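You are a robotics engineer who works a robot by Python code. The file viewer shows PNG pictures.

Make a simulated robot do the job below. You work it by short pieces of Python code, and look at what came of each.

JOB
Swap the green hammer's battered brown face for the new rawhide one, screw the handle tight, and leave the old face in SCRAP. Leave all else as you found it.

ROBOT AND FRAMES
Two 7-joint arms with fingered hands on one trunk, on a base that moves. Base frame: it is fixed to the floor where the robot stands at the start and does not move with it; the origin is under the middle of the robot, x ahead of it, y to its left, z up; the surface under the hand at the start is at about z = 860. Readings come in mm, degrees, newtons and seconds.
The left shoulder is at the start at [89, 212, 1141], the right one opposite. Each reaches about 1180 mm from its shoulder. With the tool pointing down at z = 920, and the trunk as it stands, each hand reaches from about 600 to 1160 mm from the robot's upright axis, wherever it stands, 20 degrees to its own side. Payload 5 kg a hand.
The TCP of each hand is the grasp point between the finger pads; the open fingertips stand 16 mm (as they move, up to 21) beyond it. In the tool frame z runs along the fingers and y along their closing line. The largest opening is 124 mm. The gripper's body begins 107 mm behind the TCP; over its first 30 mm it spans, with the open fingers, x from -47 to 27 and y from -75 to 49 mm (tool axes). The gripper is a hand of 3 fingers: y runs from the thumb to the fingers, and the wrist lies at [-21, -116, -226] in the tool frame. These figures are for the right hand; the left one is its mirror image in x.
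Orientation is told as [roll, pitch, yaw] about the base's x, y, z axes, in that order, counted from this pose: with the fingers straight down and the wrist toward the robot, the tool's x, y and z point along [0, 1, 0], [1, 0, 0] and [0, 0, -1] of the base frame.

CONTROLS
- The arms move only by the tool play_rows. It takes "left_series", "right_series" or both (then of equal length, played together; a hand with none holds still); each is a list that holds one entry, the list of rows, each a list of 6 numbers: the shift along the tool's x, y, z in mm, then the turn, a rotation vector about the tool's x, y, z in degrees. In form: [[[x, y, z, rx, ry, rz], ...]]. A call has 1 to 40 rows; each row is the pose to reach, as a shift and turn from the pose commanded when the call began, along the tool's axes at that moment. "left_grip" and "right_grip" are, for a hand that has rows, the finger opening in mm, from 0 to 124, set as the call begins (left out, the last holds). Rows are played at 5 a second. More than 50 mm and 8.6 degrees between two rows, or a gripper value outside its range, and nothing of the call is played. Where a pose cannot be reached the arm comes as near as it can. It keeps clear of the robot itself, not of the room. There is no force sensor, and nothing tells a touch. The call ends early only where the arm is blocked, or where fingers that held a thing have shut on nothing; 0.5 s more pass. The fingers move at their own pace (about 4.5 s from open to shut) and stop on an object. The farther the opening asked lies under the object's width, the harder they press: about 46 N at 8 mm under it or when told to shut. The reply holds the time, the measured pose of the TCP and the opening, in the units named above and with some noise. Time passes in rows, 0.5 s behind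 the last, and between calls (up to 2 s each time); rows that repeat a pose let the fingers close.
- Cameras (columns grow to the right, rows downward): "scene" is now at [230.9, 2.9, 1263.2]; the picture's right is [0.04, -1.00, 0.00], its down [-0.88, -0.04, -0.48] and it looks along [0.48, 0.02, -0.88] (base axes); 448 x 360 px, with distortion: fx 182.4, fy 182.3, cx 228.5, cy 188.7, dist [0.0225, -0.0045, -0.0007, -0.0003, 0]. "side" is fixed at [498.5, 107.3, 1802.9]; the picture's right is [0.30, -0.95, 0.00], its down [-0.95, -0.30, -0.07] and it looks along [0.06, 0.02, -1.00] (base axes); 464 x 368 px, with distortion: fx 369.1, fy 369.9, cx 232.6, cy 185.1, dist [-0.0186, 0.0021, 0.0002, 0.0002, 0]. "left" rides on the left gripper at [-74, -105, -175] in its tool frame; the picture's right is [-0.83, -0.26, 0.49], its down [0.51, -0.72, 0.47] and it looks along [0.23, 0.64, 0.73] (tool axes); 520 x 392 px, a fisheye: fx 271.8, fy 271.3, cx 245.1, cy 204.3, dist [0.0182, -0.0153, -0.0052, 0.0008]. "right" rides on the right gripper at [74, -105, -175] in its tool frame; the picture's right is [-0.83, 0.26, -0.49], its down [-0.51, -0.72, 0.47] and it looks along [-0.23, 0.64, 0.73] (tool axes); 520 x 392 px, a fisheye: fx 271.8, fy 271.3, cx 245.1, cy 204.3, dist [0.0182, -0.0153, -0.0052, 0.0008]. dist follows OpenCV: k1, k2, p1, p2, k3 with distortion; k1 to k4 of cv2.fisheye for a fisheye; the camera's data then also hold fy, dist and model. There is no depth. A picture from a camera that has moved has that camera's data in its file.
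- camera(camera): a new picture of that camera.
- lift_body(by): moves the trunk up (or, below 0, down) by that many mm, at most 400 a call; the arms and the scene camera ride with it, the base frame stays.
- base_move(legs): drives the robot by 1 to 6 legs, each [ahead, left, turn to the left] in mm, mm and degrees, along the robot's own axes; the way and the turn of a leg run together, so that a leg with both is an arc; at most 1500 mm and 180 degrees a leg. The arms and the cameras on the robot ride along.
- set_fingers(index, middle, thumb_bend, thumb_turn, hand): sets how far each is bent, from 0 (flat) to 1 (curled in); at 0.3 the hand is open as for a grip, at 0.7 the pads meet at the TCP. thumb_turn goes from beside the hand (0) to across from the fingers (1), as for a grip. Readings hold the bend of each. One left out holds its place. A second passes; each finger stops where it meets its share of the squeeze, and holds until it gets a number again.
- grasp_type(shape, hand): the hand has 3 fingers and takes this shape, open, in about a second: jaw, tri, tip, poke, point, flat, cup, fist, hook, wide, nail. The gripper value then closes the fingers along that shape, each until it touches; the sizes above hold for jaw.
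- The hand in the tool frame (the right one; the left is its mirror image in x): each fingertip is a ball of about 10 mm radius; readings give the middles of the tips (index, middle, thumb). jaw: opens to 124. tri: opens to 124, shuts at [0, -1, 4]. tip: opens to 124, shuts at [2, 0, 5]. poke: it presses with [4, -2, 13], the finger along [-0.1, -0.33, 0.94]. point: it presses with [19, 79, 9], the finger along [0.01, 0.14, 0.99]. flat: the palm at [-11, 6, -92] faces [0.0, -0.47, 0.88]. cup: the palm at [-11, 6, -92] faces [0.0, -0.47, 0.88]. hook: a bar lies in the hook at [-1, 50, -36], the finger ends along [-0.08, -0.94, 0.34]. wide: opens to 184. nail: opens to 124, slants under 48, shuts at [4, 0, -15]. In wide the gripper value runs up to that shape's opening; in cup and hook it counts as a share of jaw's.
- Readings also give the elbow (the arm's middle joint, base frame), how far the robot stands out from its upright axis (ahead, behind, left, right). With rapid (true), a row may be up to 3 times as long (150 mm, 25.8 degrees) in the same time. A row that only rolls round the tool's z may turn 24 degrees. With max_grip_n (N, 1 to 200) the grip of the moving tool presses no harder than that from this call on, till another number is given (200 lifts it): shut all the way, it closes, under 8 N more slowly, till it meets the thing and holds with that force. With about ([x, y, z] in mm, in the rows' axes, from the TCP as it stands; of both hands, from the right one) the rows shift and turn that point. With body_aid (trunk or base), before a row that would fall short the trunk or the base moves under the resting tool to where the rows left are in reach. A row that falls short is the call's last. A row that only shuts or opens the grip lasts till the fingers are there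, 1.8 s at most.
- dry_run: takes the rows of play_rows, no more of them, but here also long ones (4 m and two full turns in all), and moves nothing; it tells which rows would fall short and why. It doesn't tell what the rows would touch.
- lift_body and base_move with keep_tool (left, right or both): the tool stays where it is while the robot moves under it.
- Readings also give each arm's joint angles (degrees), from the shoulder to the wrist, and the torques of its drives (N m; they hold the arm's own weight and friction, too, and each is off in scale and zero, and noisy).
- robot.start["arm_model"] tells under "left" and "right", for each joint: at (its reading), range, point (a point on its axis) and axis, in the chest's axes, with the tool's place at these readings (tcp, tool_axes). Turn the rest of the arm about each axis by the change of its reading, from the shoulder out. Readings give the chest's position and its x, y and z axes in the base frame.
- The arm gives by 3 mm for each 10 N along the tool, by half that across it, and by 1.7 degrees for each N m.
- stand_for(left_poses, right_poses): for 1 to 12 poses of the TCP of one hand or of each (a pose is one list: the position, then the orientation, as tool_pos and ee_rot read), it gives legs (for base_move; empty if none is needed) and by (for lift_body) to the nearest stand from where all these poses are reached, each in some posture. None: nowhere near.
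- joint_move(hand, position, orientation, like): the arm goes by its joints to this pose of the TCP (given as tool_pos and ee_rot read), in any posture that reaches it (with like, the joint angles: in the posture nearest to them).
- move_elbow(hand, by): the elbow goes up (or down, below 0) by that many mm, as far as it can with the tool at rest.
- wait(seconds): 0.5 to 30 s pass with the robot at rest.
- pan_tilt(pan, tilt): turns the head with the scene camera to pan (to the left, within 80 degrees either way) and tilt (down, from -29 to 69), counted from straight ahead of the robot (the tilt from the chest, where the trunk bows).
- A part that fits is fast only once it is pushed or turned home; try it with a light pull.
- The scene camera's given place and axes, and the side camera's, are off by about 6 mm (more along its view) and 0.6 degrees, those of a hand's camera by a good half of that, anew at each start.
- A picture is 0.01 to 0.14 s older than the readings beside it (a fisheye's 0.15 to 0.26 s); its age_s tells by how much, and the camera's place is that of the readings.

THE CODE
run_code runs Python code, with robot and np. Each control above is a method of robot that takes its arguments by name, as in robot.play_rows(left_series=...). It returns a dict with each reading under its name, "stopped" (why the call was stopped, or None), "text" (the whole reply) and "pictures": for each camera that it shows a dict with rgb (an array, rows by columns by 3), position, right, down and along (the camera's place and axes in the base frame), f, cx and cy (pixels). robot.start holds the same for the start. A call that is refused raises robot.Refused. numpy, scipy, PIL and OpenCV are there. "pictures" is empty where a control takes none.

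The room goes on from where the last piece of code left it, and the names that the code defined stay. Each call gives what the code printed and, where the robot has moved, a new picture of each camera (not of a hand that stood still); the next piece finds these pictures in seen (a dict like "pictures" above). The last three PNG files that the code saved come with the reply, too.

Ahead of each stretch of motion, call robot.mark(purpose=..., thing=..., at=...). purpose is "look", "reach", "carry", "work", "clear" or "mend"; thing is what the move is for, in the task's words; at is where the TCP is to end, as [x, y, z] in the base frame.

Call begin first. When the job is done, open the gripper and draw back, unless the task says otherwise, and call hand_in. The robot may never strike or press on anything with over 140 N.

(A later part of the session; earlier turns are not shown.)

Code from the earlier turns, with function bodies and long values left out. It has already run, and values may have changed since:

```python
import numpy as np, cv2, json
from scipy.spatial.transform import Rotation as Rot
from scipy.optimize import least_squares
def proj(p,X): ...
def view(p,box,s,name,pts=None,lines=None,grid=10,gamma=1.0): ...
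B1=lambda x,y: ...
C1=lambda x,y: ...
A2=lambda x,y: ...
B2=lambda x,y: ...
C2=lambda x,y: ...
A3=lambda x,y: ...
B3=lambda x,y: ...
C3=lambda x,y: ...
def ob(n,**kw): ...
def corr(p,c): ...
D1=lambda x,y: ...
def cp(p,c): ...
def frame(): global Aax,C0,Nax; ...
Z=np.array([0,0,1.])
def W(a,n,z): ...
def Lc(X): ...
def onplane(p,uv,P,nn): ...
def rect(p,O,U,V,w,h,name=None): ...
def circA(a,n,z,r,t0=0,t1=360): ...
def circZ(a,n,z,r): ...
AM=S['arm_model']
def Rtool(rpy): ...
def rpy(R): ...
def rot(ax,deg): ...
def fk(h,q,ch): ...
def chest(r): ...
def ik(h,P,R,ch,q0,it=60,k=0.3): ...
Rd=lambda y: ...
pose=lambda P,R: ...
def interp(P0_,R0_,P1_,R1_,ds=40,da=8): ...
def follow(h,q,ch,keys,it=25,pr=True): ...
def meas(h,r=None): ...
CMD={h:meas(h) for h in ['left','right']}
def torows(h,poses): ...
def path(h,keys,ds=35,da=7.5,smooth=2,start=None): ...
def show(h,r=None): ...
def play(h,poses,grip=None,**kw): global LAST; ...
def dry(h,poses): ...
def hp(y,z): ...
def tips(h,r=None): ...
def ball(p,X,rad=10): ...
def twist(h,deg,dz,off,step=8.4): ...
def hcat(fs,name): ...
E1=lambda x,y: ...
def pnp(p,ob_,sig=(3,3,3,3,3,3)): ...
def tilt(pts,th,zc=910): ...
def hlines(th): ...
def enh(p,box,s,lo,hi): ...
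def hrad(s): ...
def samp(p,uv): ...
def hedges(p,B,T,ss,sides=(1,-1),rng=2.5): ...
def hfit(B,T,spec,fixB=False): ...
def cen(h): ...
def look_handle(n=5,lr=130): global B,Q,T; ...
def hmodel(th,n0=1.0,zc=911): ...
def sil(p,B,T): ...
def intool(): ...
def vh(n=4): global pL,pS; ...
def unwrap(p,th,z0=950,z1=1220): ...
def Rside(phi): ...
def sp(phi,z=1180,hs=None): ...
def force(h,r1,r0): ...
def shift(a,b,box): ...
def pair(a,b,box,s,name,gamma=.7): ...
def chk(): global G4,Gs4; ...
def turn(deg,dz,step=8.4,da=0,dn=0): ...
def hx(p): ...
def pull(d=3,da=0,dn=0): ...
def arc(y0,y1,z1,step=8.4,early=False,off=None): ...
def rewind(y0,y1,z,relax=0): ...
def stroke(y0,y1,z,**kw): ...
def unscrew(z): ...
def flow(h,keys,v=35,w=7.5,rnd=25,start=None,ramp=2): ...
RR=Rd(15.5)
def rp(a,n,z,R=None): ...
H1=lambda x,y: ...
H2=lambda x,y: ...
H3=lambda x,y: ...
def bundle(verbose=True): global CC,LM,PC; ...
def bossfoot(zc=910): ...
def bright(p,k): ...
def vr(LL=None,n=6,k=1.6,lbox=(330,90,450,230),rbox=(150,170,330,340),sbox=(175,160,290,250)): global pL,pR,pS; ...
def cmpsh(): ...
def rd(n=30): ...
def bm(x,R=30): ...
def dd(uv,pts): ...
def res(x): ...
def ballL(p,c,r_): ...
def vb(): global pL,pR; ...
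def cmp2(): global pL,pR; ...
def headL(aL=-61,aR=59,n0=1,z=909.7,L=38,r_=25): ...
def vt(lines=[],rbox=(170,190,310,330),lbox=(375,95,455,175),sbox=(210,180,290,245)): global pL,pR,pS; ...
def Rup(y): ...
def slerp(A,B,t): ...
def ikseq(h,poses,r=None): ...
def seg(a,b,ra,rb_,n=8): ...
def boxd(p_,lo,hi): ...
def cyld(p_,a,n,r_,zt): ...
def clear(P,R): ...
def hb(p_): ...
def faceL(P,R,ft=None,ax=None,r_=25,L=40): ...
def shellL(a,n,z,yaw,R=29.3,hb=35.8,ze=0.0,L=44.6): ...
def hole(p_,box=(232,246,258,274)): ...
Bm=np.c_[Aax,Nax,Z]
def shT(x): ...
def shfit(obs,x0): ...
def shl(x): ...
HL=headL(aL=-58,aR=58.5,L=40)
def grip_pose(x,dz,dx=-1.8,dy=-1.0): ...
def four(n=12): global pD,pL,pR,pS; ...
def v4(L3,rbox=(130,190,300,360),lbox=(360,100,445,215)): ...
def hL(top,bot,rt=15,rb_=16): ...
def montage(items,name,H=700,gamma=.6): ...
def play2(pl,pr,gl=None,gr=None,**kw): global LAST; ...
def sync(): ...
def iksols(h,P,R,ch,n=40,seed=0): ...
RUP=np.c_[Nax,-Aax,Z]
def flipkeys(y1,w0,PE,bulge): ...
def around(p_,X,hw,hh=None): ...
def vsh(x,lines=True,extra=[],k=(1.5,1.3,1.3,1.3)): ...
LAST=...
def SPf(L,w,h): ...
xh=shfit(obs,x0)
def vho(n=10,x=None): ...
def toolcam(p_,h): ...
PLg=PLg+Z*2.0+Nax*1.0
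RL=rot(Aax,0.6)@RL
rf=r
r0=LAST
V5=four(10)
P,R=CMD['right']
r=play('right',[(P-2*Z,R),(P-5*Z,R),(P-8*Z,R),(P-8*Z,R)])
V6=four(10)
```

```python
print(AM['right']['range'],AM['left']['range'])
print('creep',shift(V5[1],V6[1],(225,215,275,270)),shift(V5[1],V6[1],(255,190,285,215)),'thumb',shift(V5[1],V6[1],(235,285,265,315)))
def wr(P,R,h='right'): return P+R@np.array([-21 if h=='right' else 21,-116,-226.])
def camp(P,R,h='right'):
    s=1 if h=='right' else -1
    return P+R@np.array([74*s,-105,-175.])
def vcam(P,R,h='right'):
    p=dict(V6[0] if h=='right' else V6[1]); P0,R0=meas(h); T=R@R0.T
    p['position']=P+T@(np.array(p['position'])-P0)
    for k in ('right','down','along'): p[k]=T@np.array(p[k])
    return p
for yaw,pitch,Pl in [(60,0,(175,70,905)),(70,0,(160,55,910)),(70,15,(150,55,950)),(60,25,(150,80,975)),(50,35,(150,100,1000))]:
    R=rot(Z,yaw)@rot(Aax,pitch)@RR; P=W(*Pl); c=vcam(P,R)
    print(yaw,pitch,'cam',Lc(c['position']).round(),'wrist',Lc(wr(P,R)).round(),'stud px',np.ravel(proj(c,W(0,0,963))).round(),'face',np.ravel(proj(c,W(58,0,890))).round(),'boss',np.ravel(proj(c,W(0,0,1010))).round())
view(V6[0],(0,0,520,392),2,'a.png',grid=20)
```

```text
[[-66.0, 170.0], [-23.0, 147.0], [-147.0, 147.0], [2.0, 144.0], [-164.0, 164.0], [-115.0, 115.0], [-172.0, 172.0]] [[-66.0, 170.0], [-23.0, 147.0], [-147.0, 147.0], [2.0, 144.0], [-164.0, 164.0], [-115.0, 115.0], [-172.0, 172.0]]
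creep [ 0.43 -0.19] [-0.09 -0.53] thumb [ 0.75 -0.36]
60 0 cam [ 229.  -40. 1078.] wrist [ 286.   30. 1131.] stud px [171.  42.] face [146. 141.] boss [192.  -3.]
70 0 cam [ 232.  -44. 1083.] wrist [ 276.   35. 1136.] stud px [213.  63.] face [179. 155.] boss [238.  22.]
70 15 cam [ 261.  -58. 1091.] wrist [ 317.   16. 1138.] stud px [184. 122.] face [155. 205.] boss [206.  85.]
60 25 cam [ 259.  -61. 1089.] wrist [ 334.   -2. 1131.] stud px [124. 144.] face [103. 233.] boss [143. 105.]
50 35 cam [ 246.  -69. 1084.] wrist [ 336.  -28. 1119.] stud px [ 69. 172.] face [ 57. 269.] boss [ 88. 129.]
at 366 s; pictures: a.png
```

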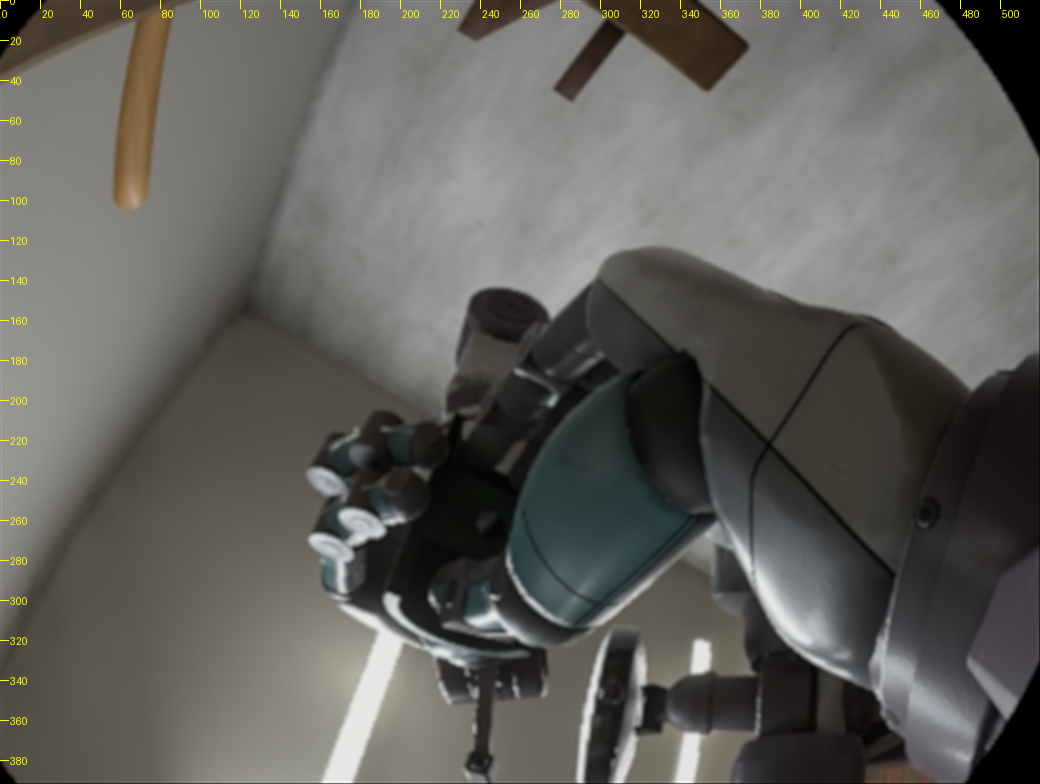

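```python
ROB=rot(Z,68)@rot(Aax,25)@RR
POB=W(255,-40,1065)-ROB@np.array([74,-105,-175.]); print(Lc(POB).round(),Lc(wr(POB,ROB)).round()); c=vcam(POB,ROB); print(proj(c,np.array([W(0,0,963),W(58,0,890),W(0,30,911),W(0,0,1010)])).round())
def fromw(wl,R): return (W(*wl)-R@np.array([-21,-116,-226.]),R)
for sgn in (1,-1):
    Rk=lambda d,y=0: rot(Z,y)@rot(Aax,sgn*d)@RUP
    keys=[(W(-120,-257,950),RUP),fromw((150,-345,790),Rk(15,-5)),fromw((300,-385,950),Rk(70,-20)),fromw((350,-300,1100),Rk(125,-25)),fromw((350,-130,1160),Rk(170,-25)@rot([1,0,0],-10)),(POB,ROB)]
    pr=flow('right',keys,v=40,w=8)
    o=ikseq('right',pr); print(sgn,len(pr))
    for (P,R),(q,pts) in list(zip(pr,o))[::3]+[(pr[-1],o[-1])]: print(Lc(P).round(),'cam',Lc(camp(P,R)).round(),'wr',Lc(wr(P,R)).round(),'el',Lc(pts[3]).round(),q.round())
```

```text
[126.  92. 951.] [ 320.   36. 1107.]
[[140. 132.]
 [109. 224.]
 [146. 183.]
 [162.  90.]]
1 36
[-120. -256.  979.] cam [ -15. -182.  804.] wr [  -4. -277.  753.] el [ 366. -473.  898.] [  80.   47.  -86.  108. -143.  -72.   24.]
[ -64. -300.  974.] cam [  44. -213.  807.] wr [  52. -303.  747.] el [ 405. -509.  918.] [  78.   53.  -87.  111. -148.  -77.   21.]
[  24. -368. 1011.] cam [ 138. -262.  860.] wr [ 143. -341.  787.] el [ 467. -573.  981.] [  78.   66.  -86.  118. -153.  -84.   17.]
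[  66. -436. 1027.] cam [ 202. -296.  932.] wr [ 207. -345.  835.] el [ 496. -616. 1033.] [  79.   75.  -83.  121. -165.  -88.    7.]
[ 103. -505. 1040.] cam [ 259. -356. 1016.] wr [ 270. -365.  908.] el [ 518. -678. 1100.] [  81.   86.  -80.  125. -176.  -89.   -6.]
[ 130. -514. 1034.] cam [ 293. -381. 1084.] wr [ 318. -350.  983.] el [ 522. -712. 1137.] [  86.   92.  -75.  124. -186.  -90.  -14.]
[ 147. -468. 1009.] cam [ 301. -372. 1128.] wr [ 342. -309. 1050.] el [ 521. -704. 1137.] [  91.   91.  -70.  120. -198.  -87.  -20.]
[ 163. -410.  986.] cam [ 299. -371. 1151.] wr [ 351. -287. 1107.] el [ 521. -695. 1137.] [  95.   90.  -66.  117. -211.  -82.  -26.]
[ 173. -292.  977.] cam [ 297. -308. 1155.] wr [ 354. -217. 1141.] el [ 511. -631. 1112.] [  99.   81.  -63.  108. -222.  -79.  -30.]
[ 183. -174.  969.] cam [ 292. -246. 1142.] wr [ 352. -158. 1158.] el [ 493. -573. 1095.] [ 102.   74.  -61.   99. -233.  -74.  -37.]
[170. -59. 961.] cam [ 280. -168. 1113.] wr [ 342.  -85. 1147.] el [ 461. -506. 1073.] [ 103.   64.  -60.   88. -238.  -68.  -47.]
[137.  54. 953.] cam [ 262.  -73. 1078.] wr [ 326.    5. 1117.] el [ 401. -425. 1048.] [ 103.   52.  -58.   71. -237.  -66.  -59.]
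[126.  92. 951.] cam [ 255.  -40. 1065.] wr [ 320.   36. 1107.] el [ 374. -398. 1042.] [ 104.   47.  -57.   64. -236.  -66.  -64.]
-1 32
[-120. -256.  979.] cam [ -15. -182.  804.] wr [  -4. -277.  753.] el [ 366. -473.  898.] [  80.   47.  -86.  108. -143.  -72.   24.]
[ -50. -257.  973.] cam [  57. -207.  790.] wr [  64. -308.  751.] el [ 414. -517.  924.] [  78.   55.  -86.  112. -138.  -74.   27.]
[  59. -247. 1003.] cam [ 163. -246.  813.] wr [ 162. -353.  796.] el [ 478. -591.  996.] [  77.   70.  -85.  120. -127.  -74.   33.]
[ 152. -199. 1005.] cam [ 235. -281.  822.] wr [ 224. -386.  848.] el [ 509. -650. 1062.] [  78.   81.  -84.  125. -107.  -66.   42.]
[ 245. -150. 1007.] cam [ 302. -303.  864.] wr [ 286. -389.  929.] el [ 521. -707. 1127.] [ 82.  91. -80. 128. -85. -49.  50.]
[ 283. -124.  990.] cam [ 317. -323.  909.] wr [ 308. -378. 1002.] el [ 522. -734. 1155.] [ 85.  95. -74. 129. -56. -29.  47.]
[ 305. -105.  967.] cam [ 325. -321.  961.] wr [ 330. -338. 1068.] el [ 521. -723. 1172.] [ 67.  96. -47. 124.  11. -16.   4.]
[297. -85. 954.] cam [ 323. -290. 1020.] wr [ 348. -268. 1123.] el [ 518. -677. 1107.] [ 63.  85. -29. 115.  81. -35. -51.]
[245. -64. 956.] cam [ 303. -236. 1075.] wr [ 349. -181. 1157.] el [ 485. -583. 1029.] [ 77.  70. -30. 103.  95. -62. -52.]
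[189.  -7. 955.] cam [ 284. -149. 1088.] wr [ 342.  -78. 1145.] el [ 427. -485.  992.] [ 87.  56. -33.  87. 102. -73. -51.]
[133.  81. 951.] cam [ 258.  -52. 1068.] wr [ 323.   24. 1111.] el [ 349. -399.  980.] [ 93.  42. -34.  67. 106. -76. -58.]
[126.  92. 951.] cam [ 255.  -40. 1065.] wr [ 320.   36. 1107.] el [ 338. -388.  981.] [ 94.  41. -34.  64. 106. -76. -59.]
at 366 s; pictures: none, as the robot has not moved
```

```python
pR,pL,pS,pD=V6
x6=shfit([(pL,'hole',(221,234)),(pL,'br',(279,203)),(pL,'fr',(305,259)),(pR,'hb',(244,261)),(pR,'br',(190.5,296.5)),(pD,'br',(185.6,297.2)),(pD,'fr',(185.8,326.2)),(pS,'fl',(230,183))],xh)
vsh(x6)
```

```text
[-120.9 -257.5  995.7    0.2    3.9   -0.4] [ 0.2  0.4  0.4 -0.8 -0.5 -0.4 -0.1  0.9  0.8 -0.5  0.7 -0.2 -0.7 -0.8 -1.   0. ]
at 366 s; pictures: a.png, b.png
```

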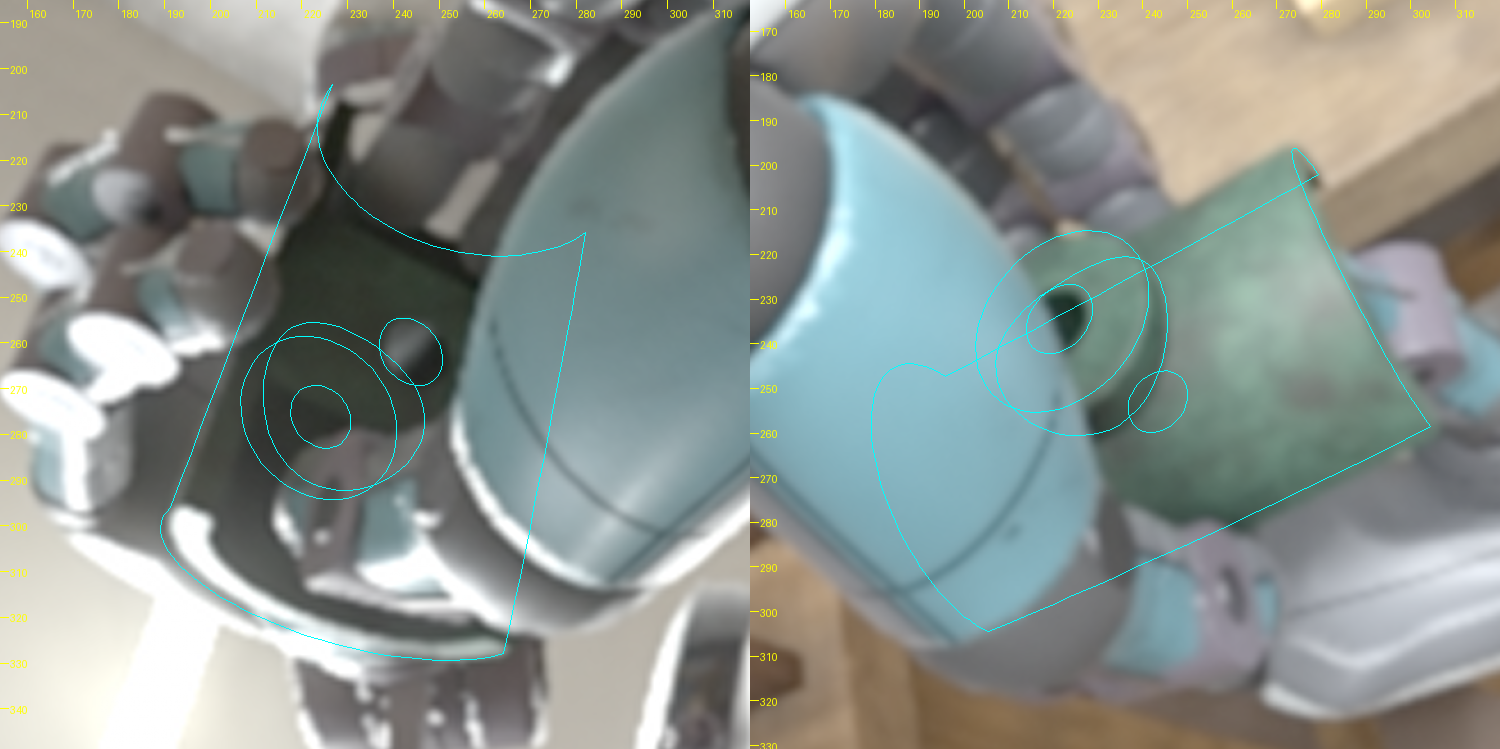

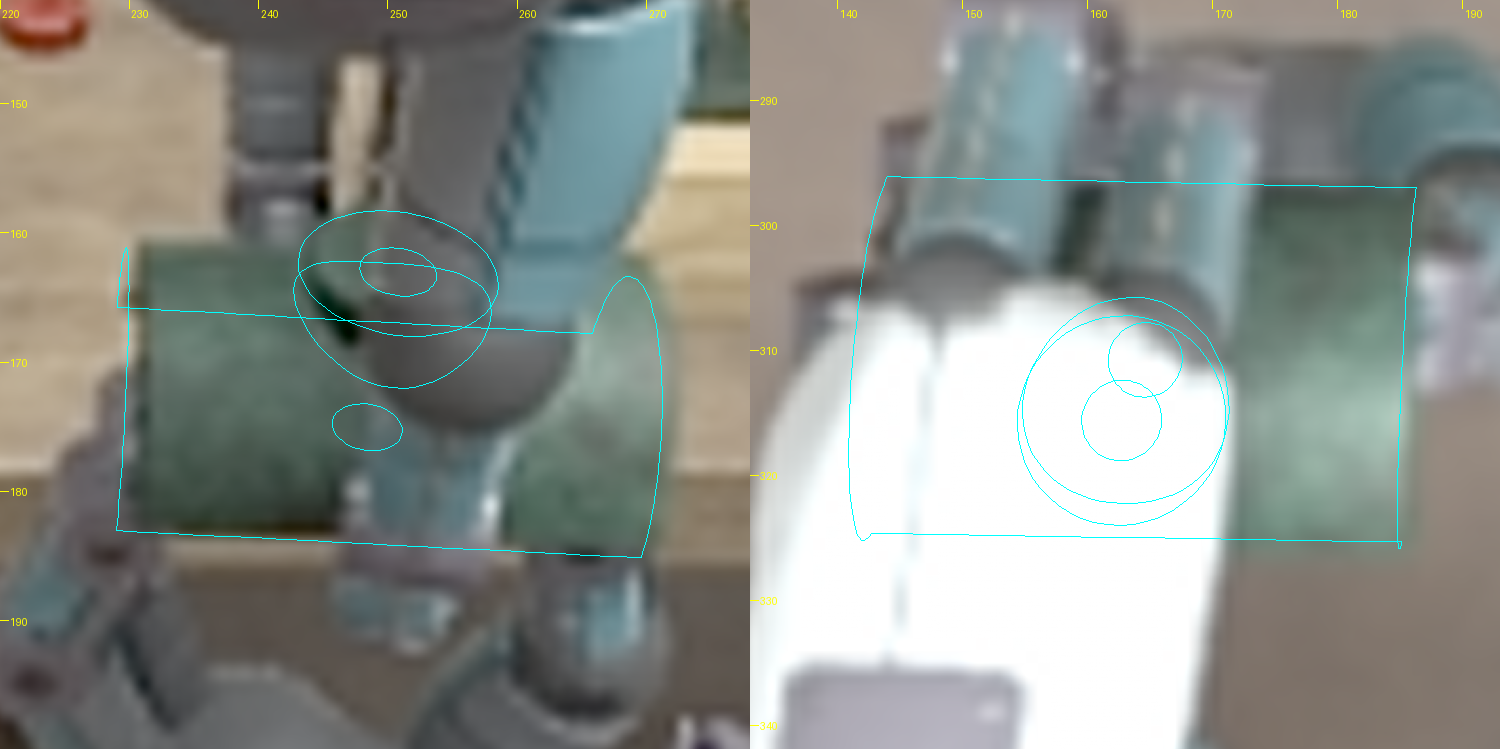

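```python
Rk=lambda d,y=0: rot(Z,y)@rot(Aax,-d)@RUP
keys=[(W(-118,-257,950),RUP),fromw((160,-335,785),Rk(18,-4)),fromw((290,-360,960),Rk(80,-15)),fromw((345,-240,1100),Rk(135,-20)),(POB,ROB)]
pr=flow('right',keys,v=42,w=8.2,rnd=16)
o=ikseq('right',pr); print(len(pr))
RL2=rot(Z,0.4)@rot(Nax,-2.5)@CMD['left'][1]
PL2=W(-56,-4,1000)
pl=[CMD['left']]*5+flow('left',[(W(-90,-140,1008),slerp(CMD['left'][1],RL2,.5)),(PL2,RL2)],v=16,w=2,ramp=4)
print(len(pl))
for i in range(0,len(pr),2):
    (P,R),(q,pts)=pr[i],o[i]; print(i,Lc(P).round(),'cam',Lc(camp(P,R)).round(),'wr',Lc(wr(P,R)).round(),'el',Lc(pts[3]).round(),q.round(),'L',Lc(pl[min(i,len(pl)-1)][0]).round())
dry('right',pr); dry('left',pl)
print(Rot.from_matrix(Bm.T@RL2@RR.T@Bm).as_euler('xyz',degrees=True), Rot.from_matrix(Bm.T@RL2@CMD['left'][1].T@shT(x6)[1]).as_euler('xyz',degrees=True))
```

```text
28
26
0 [-119. -256.  979.] cam [ -14. -182.  804.] wr [  -3. -277.  753.] el [ 367. -473.  898.] [  80.   47.  -86.  108. -143.  -72.   24.] L [-120. -259. 1002.]
2 [ -80. -253.  960.] cam [  26. -193.  780.] wr [  35. -291.  736.] el [ 389. -496.  906.] [  78.   51.  -87.  108. -141.  -75.   26.] L [-120. -259. 1002.]
4 [   0. -243.  981.] cam [ 107. -214.  793.] wr [ 112. -319.  764.] el [ 443. -545.  953.] [  78.   61.  -86.  114. -134.  -74.   31.] L [-120. -259. 1002.]
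6 [  69. -225.  992.] cam [ 171. -238.  801.] wr [ 173. -346.  793.] el [ 479. -591.  999.] [  78.   70.  -85.  118. -125.  -72.   37.] L [-118. -250. 1003.]
8 [ 117. -193.  988.] cam [ 209. -262.  804.] wr [ 206. -368.  826.] el [ 499. -625. 1037.] [  78.   76.  -85.  122. -112.  -66.   43.] L [-113. -229. 1004.]
10 [ 165. -160.  984.] cam [ 245. -281.  823.] wr [ 239. -377.  873.] el [ 513. -659. 1078.] [ 80.  83. -83. 126. -98. -56.  49.] L [-105. -199. 1005.]
12 [ 213. -127.  980.] cam [ 280. -292.  855.] wr [ 273. -370.  930.] el [ 520. -689. 1113.] [ 84.  88. -80. 127. -83. -41.  54.] L [ -97. -169. 1007.]
14 [ 244. -104.  971.] cam [ 298. -299.  891.] wr [ 294. -354.  984.] el [ 521. -705. 1131.] [ 87.  91. -76. 126. -62. -26.  51.] L [ -90. -139. 1007.]
16 [258. -90. 955.] cam [ 303. -301.  926.] wr [ 307. -329. 1031.] el [ 521. -702. 1134.] [ 89.  91. -70. 124. -14. -14.  18.] L [ -82. -109. 1006.]
18 [273. -76. 939.] cam [ 312. -288.  964.] wr [ 325. -288. 1072.] el [ 519. -681. 1127.] [ 94.  88. -69. 119.  61. -19. -44.] L [ -75.  -79. 1004.]
20 [279. -58. 926.] cam [ 321. -257. 1001.] wr [ 344. -229. 1103.] el [ 512. -639. 1111.] [ 98.  82. -67. 110.  89. -34. -59.] L [ -67.  -49. 1003.]
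22 [228.  -8. 934.] cam [ 297. -189. 1033.] wr [ 339. -142. 1121.] el [ 486. -558. 1085.] [101.  72. -64.  98. 105. -45. -63.] L [ -60.  -22. 1001.]
24 [177.  42. 943.] cam [ 275. -116. 1054.] wr [ 332.  -52. 1122.] el [ 442. -477. 1063.] [103.  60. -62.  83. 116. -55. -64.] L [ -57.   -7. 1000.]
26 [134.  84. 949.] cam [ 258.  -53. 1064.] wr [ 322.   22. 1110.] el [ 390. -412. 1051.] [105.  50. -61.  68. 124. -64. -64.] L [ -56.   -4. 1000.]
28 every row is in reach
right fingertips at the last pose, as now bent (base frame): [[643.0, 63.0, 960.0], [668.0, 60.0, 960.0], [645.0, 5.0, 935.0]]
26 every row is in reach
left fingertips at the last pose, as now bent (base frame): [[546.0, 184.0, 997.0], [541.0, 208.0, 997.0], [471.0, 171.0, 994.0]]
[ 2.9  -1.5   0.41] [ 0.19  1.44 -0.04]
at 366 s; pictures: scene, side
```

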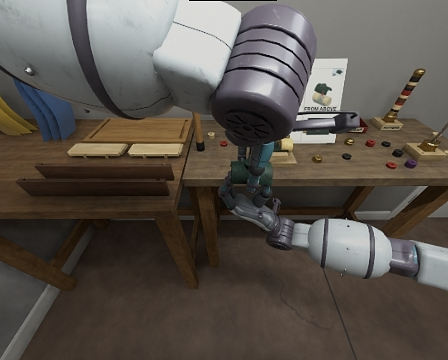

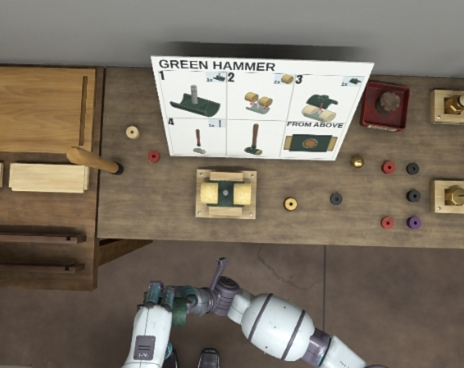

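```python
keys=[(W(-120,-257,940),RUP),(W(-20,-255,945),RUP),fromw((170,-340,790),Rk(18,-4)),fromw((290,-365,975),Rk(80,-12)),fromw((345,-235,1135),Rk(135,-18)),(POB,ROB)]
pr=flow('right',keys,v=40,w=8.0,rnd=14,ramp=3); pr.append(pr[-1])
pl=[CMD['left']]*7+flow('left',[(W(-90,-140,1008),slerp(CMD['left'][1],RL2,.5)),(PL2,RL2)],v=14,w=2,ramp=4)
print(len(pr),len(pl)); print([Lc(p).round().tolist() for p,_ in pr[:8]])
robot.mark(purpose='carry',thing='upper shell of the hammer head',at=list(map(float,PL2)))
r=play2(pl,pr)
V7=four(14)
def xin(x,m0,m1):
    c,Rs=shT(x); T=m1[1]@m0[1].T; c=m1[0]+T@(c-m0[0]); return np.r_[Lc(c),Rot.from_matrix(Bm.T@T@Rs).as_euler('xyz',degrees=True)]
x7=xin(x6,(PLg,RL),CMD['left']); print(x7)
vsh(x7,extra=HL)
```

```text
32 30
[[-120.0, -255.0, 983.0], [-120.0, -256.0, 964.0], [-114.0, -257.0, 941.0], [-77.0, -256.0, 942.0], [-38.0, -255.0, 944.0], [-3.0, -252.0, 956.0], [29.0, -247.0, 978.0], [61.0, -241.0, 997.0]]
left t 373.4 stop None loc [ -55.57   -4.1  1000.2 ] rpy [-1.5, -2.9, 16.1] d [ 0.43 -0.1   0.2 ] drot [ 0.   -0.    0.11] w 55.3
   tips [[-8.1, 37.3, 4.9], [15.2, 36.9, 4.7], [-0.7, -38.5, 4.1]] q [140.1, 18.1, -101.5, 95.2, 65.4, -73.6, 84.1] tq [50.01, 1.34, 19.53, -5.84, -1.92, 0.76, 0.25] chest [-238.8, 93.3, 1150.8]
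right t 373.4 stop None loc [126.74  93.83 950.4 ] rpy [0.4, -25.0, 83.3] d [ 0.82  1.86 -0.37] drot [ 0.04  0.36 -0.03] w 43.2
   tips [[9.0, 30.3, 4.5], [-16.9, 29.9, 4.8], [0.4, -31.9, 3.4]] q [96.7, 42.8, -40.6, 64.3, 111.1, -73.3, -59.8] tq [43.84, 11.99, 14.79, 9.44, 1.34, 1.09, 0.13] chest [-238.8, 93.3, 1150.8]
[-56.22  -2.09 993.24   0.19   1.44  -0.04]
at 373 s; pictures: scene, right, left, side, a.png, b.png
```

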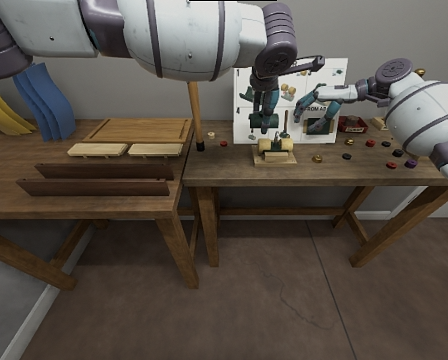

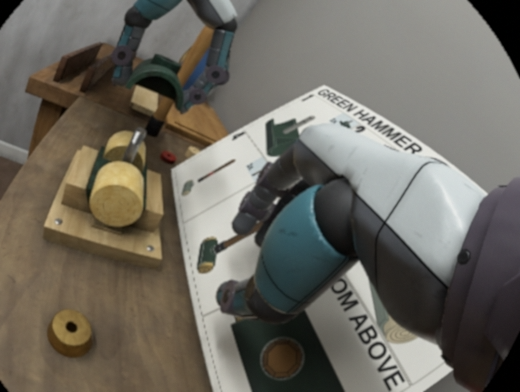

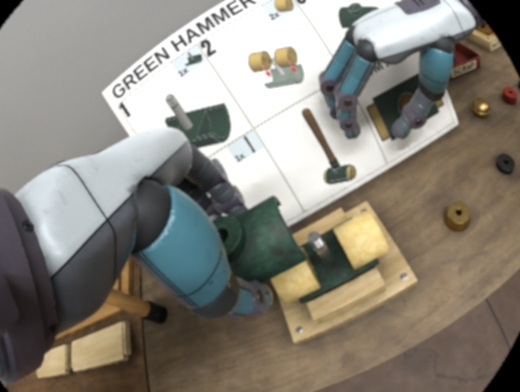

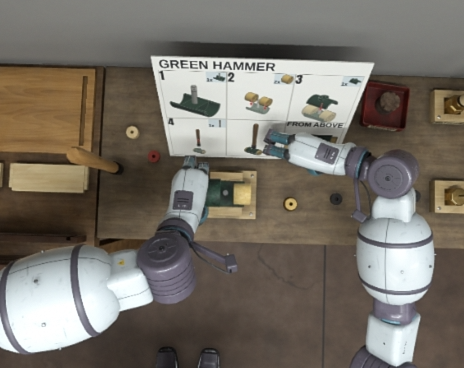

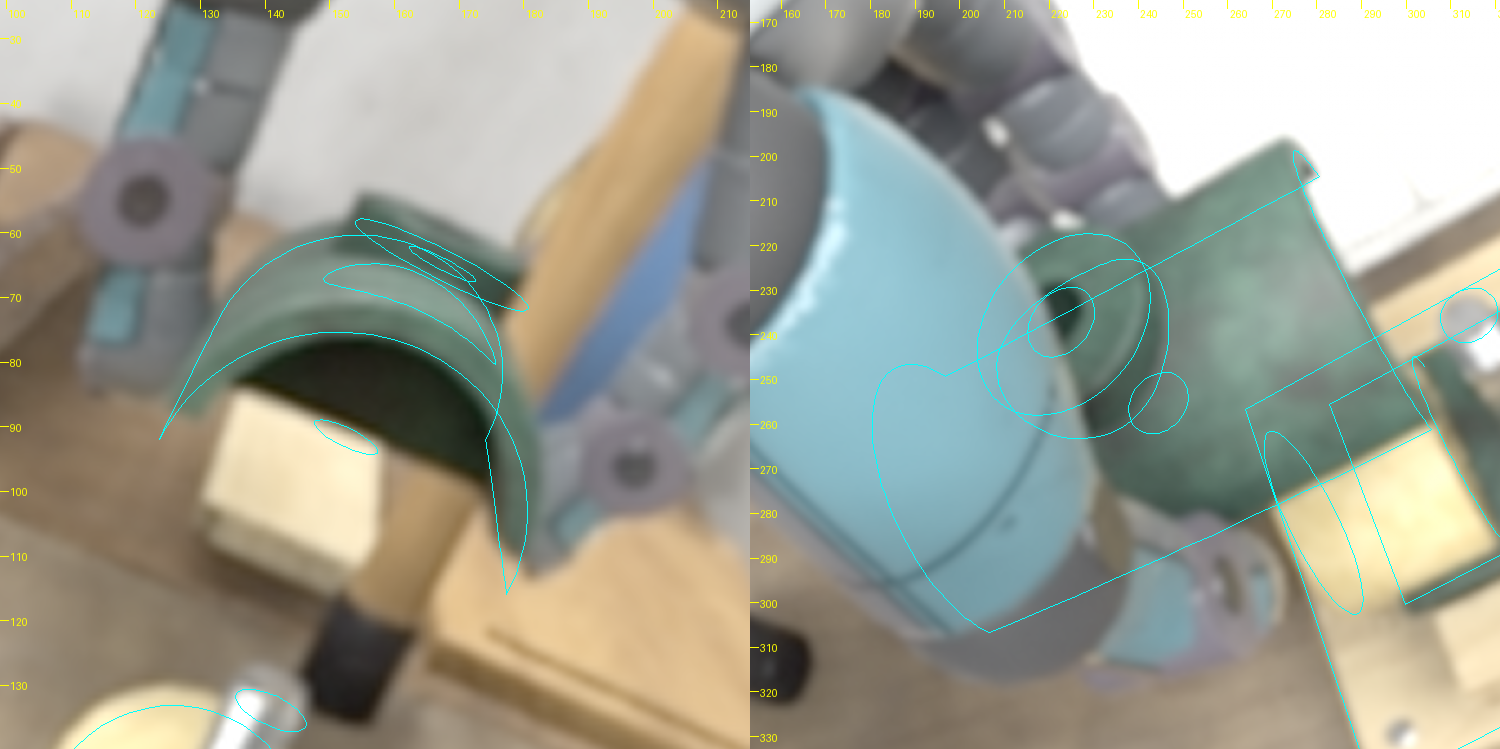

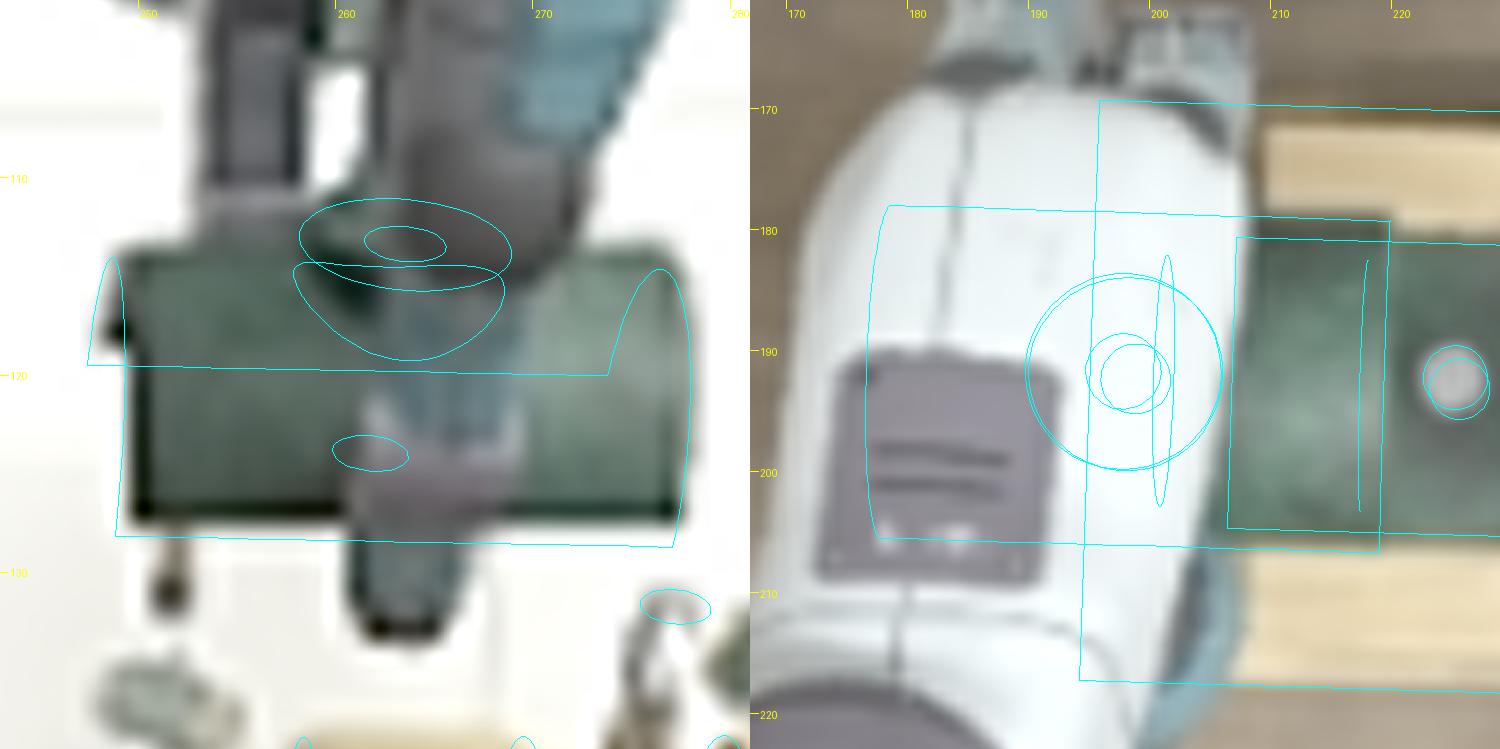

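```python
print('creep',shift(V6[1],V7[1],(222,222,270,262)))
montage([(bright(pR,1.3),(35,110,185,275),HL),(bright(pL,1.1),(260,190,430,355),HL)],'a.png',H=900)
montage([(bright(pR,1.3),(100,115,170,185),[]),(bright(pL,1.1),(285,215,355,285),[])],'b.png',H=800)
```

```text
creep [0.19 0.41]
at 373 s; pictures: a.png, b.png
```

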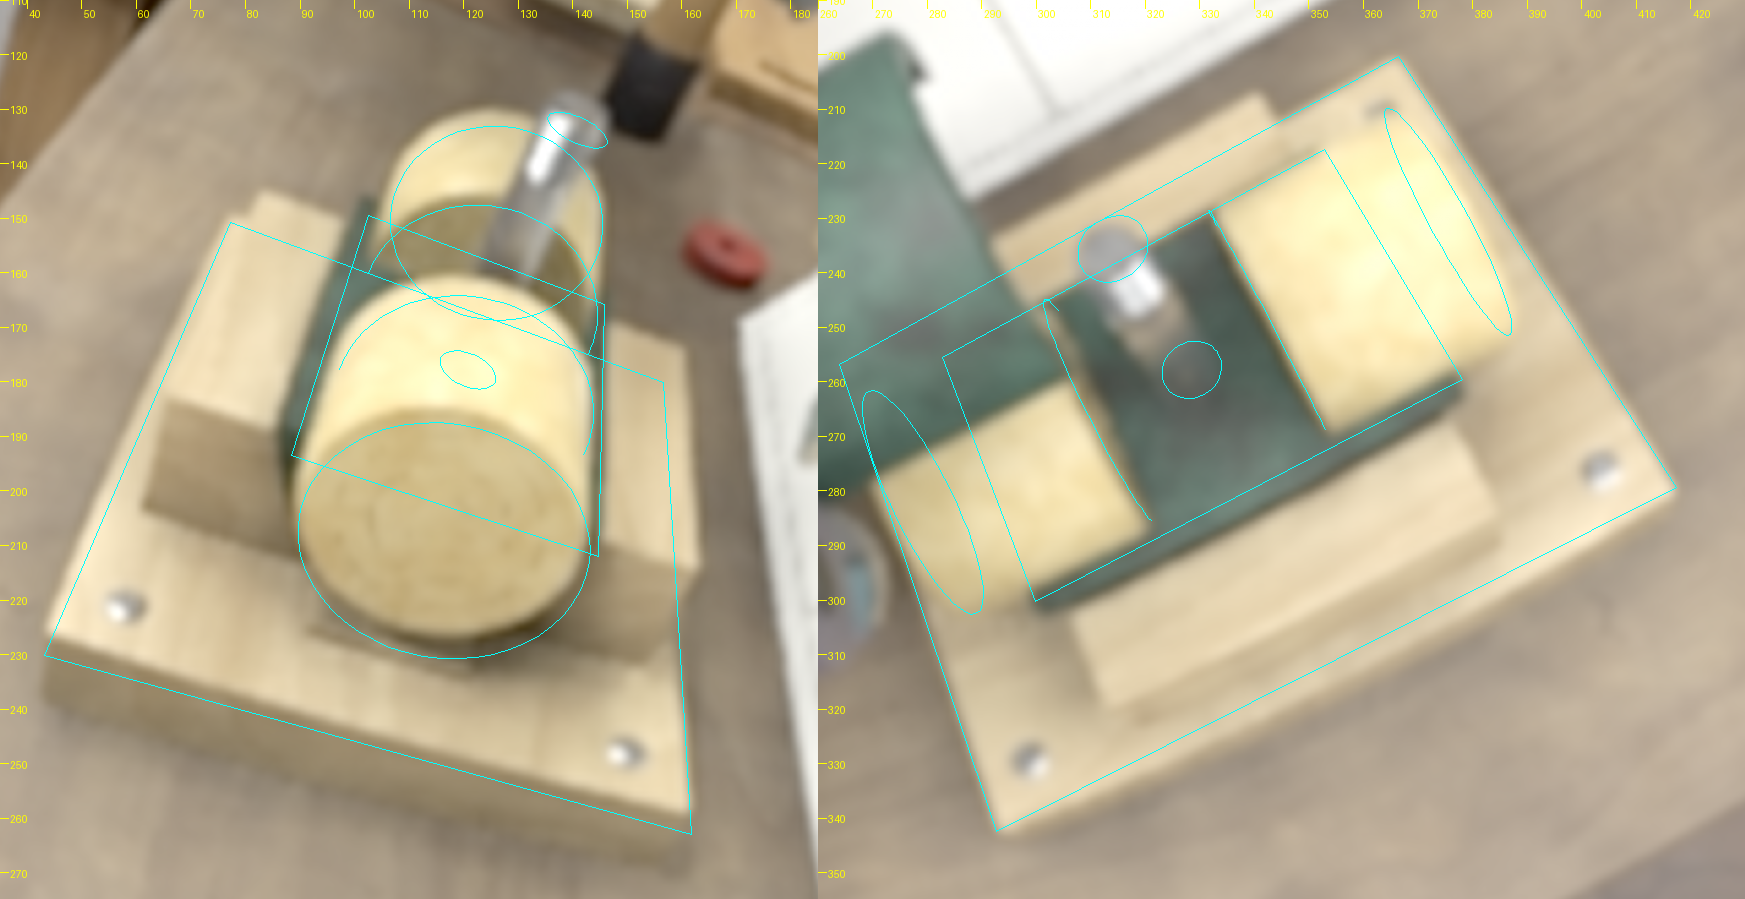

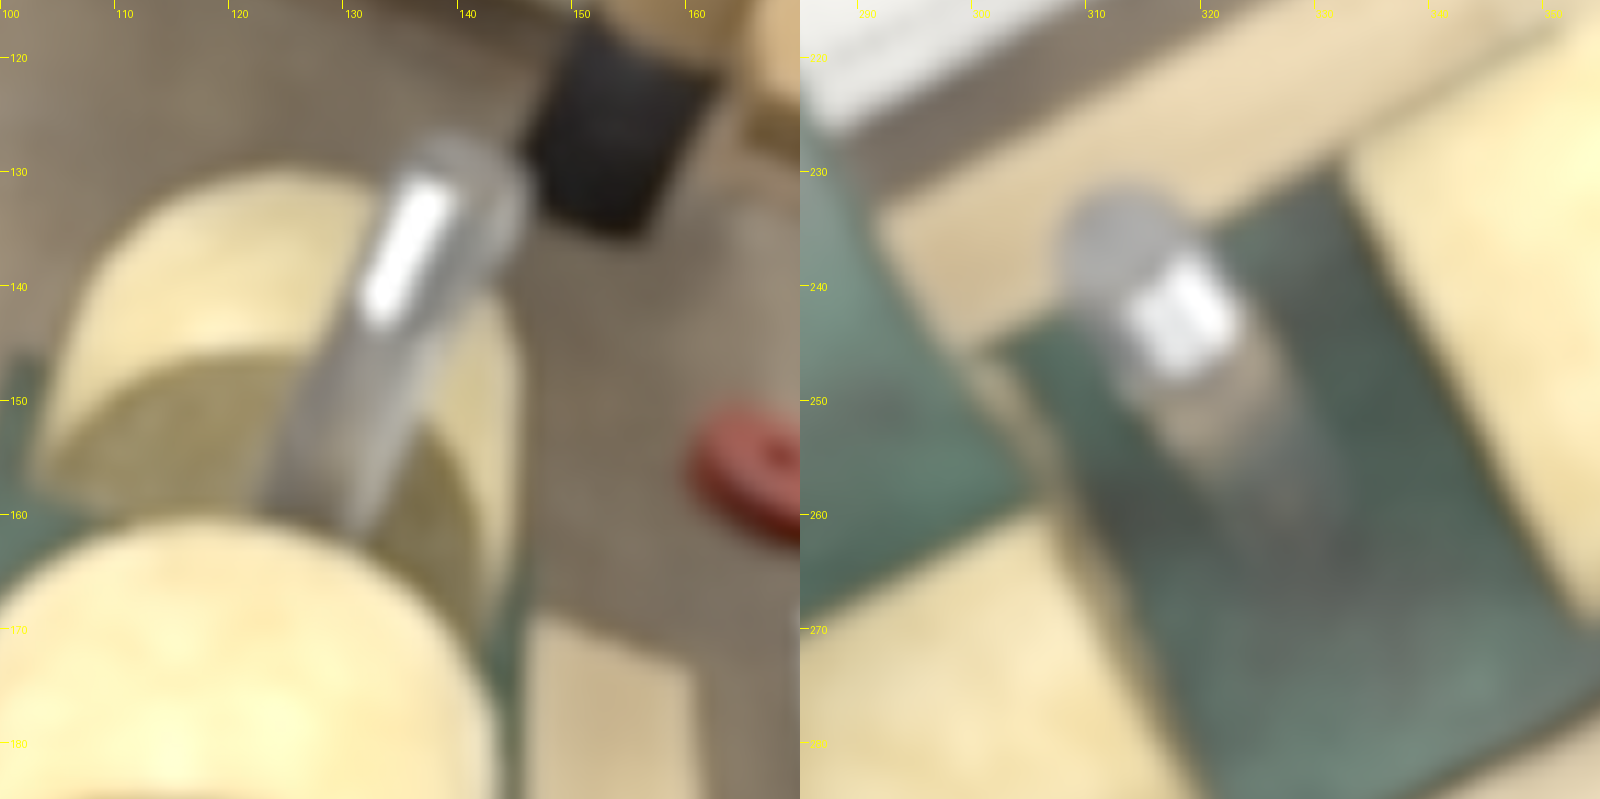

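```python
def adj(p,d):
    q=dict(p); Rm=Rot.from_rotvec(np.radians(d[3:])).as_matrix(); q['position']=np.array(p['position'])+d[:3]
    for k in ('right','down','along'): q[k]=Rm@np.array(p[k])
    return q
def findedge(p,C,rng=2.5):
    uv=proj(p,np.array(C)); t=np.gradient(uv,axis=0); t/=np.linalg.norm(t,axis=1)[:,None]; nn=np.c_[-t[:,1],t[:,0]]
    s=np.arange(-rng-.5,rng+.51,.1); img=(np.clip(np.asarray(p['rgb'],float),0,255)/255)**1.0
    from scipy.ndimage import map_coordinates
    pts=uv[:,None,:]+s[None,:,None]*nn[:,None,:]
    prof=np.stack([map_coordinates(img[...,c],[pts[...,1],pts[...,0]],order=3) for c in range(3)],-1)
    g=np.linalg.norm(prof[:,10:]-prof[:,:-10],axis=2); k=g.argmax(1); ok=(k>0)&(k<g.shape[1]-1)
    return uv+s[5:-5][k][:,None]*nn,nn,np.clip(g.max(1)/.06,0,1)*ok
def seg(A,B,n=12): return [W(*(np.array(A)+(np.array(B)-np.array(A))*t)) for t in np.linspace(0,1,n)]
def efit(model,x0,prior,it=4,rng=(3,2.5,2,1.5)):
    x=np.array(x0,float)
    for i in range(it):
        E=[findedge(p,C,rng[i]) for p,C in model(x)]
        def f(x): return np.concatenate([((proj(p,np.array(C))-e)*nn).sum(1)*w for (p,C),(e,nn,w) in zip(model(x),E)]+[prior(x)])
        s=least_squares(f,x,loss='soft_l1',f_scale=.4); x=s.x
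    print('res',[round(float((((proj(p,np.array(C))-e)*nn).sum(1)*w).sum()/max(w.sum(),1e-6)),2) for (p,C),(e,nn,w) in zip(model(x),E)])
    return x
def studsil(p,top,bot,r=6,t0=.05,t1=.55):
    ax=(top-bot)/np.linalg.norm(top-bot); v=top-p['position']; s=np.cross(ax,v); s/=np.linalg.norm(s)
    return [[top+(bot-top)*t+k*r*s for t in np.linspace(t0,t1,10)] for k in (1,-1)]
def headm(x):
    # x: cams L(6) R(6) | plate A,N | rail a,n_out,z | head a,n,z,face r, face end | stud a,n,z
    L=adj(V7[1],x[:6]); R_=adj(V7[0],x[6:12]); A,N,ra,rn,rz,ha,hn,hz,fr,fe,sa,sn,sz=x[12:]
    o=[]
    o+=[(L,seg((-70,-N,876),(70,-N,876))),(L,seg((A,-55,876),(A,55,876))),(L,seg((-A,-55,876),(-A,-5,876))),(L,seg((55,N,876),(72,N,876),6))]
    o+=[(R_,seg((-30,-N,876),(70,-N,876))),(R_,seg((A,-55,876),(A,55,876))),(R_,seg((25,N,876),(72,N,876)))]
    o+=[(L,seg((-35,rn,rz),(35,rn,rz))),(L,seg((-35,-rn,rz),(35,-rn,rz))),(R_,seg((ra,-50,rz),(ra,-35,rz),6)),(R_,seg((ra,35,rz),(ra,50,rz),6)),(R_,seg((-ra,-50,rz),(-ra,-35,rz),6)),(R_,seg((-ra,35,rz),(-ra,50,rz),6)),(R_,seg((-35,rn,rz),(35,rn,rz)))]
    o+=[(R_,circA(ha+fe,hn,hz,fr,20,160)[::3]),(R_,circA(ha+fe,hn,hz,fr,200,340)[::3]),(R_,circA(ha+fe-40,hn,hz,fr,20,160)[::3]),(R_,circA(ha-fe,hn,hz,fr,75,150)[::4]),(R_,circA(ha-fe+40,hn,hz,fr,100,160)[::5])]
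    o+=[(L,circA(ha+fe-40,hn,hz,fr,50,170)[::4])]
    top=W(sa,sn,sz); bot=W(ha,hn,hz)
    for p in (L,R_):
        o+=[(p,c) for c in studsil(p,top,bot)]
        v=Lc(top)-Lc(p['position']); t0=np.arctan2(v[1],v[0]); o+=[(p,[W(sa+6*np.cos(t),sn+6*np.sin(t),sz) for t in t0+np.linspace(-1.2,1.2,12)])]
    return o
x0=np.r_[np.zeros(6),0,0,-3,0,0,0,76,60,40,52,904,.5,1,909.7,25,58.5,1,1,963.6]
sg=np.r_[[2]*3,[.3]*3,[3]*3,[.4]*3,1,1,2,2,2,3,3,2,.5,1,3,3,3]
xb=efit(headm,x0,lambda x:(x-x0)/sg*.6); print(xb.round(2))
cL,cR=adj(V7[1],xb[:6]),adj(V7[0],xb[6:12]); M=headm(xb)
montage([(bright(cR,1.3),(35,110,185,275),[c for p,c in M if p['rgb'] is V7[0]['rgb']]),(bright(cL,1.1),(260,190,430,355),[c for p,c in M if p['rgb'] is V7[1]['rgb']])],'a.png',H=900)
```

```text
res [-0.06, -0.01, 0.01, -0.14, -0.01, 0.05, -0.04, 0.26, 0.08, -0.09, 0.01, -0.18, 0.05, -0.09, 0.23, 0.03, -0.38, -0.19, 0.45, 0.09, -0.07, -0.6, 0.29, 0.37, 0.02, -0.06]
[  1.35   0.87  -1.19  -0.12   0.15   0.06  -0.34  -1.17   1.    -0.56  -0.42  -0.1   75.19  60.38  39.43  52.32 903.7    0.41   0.22 910.24  24.47  57.77
  -1.08  -0.03 964.09]
at 373 s; pictures: a.png
```

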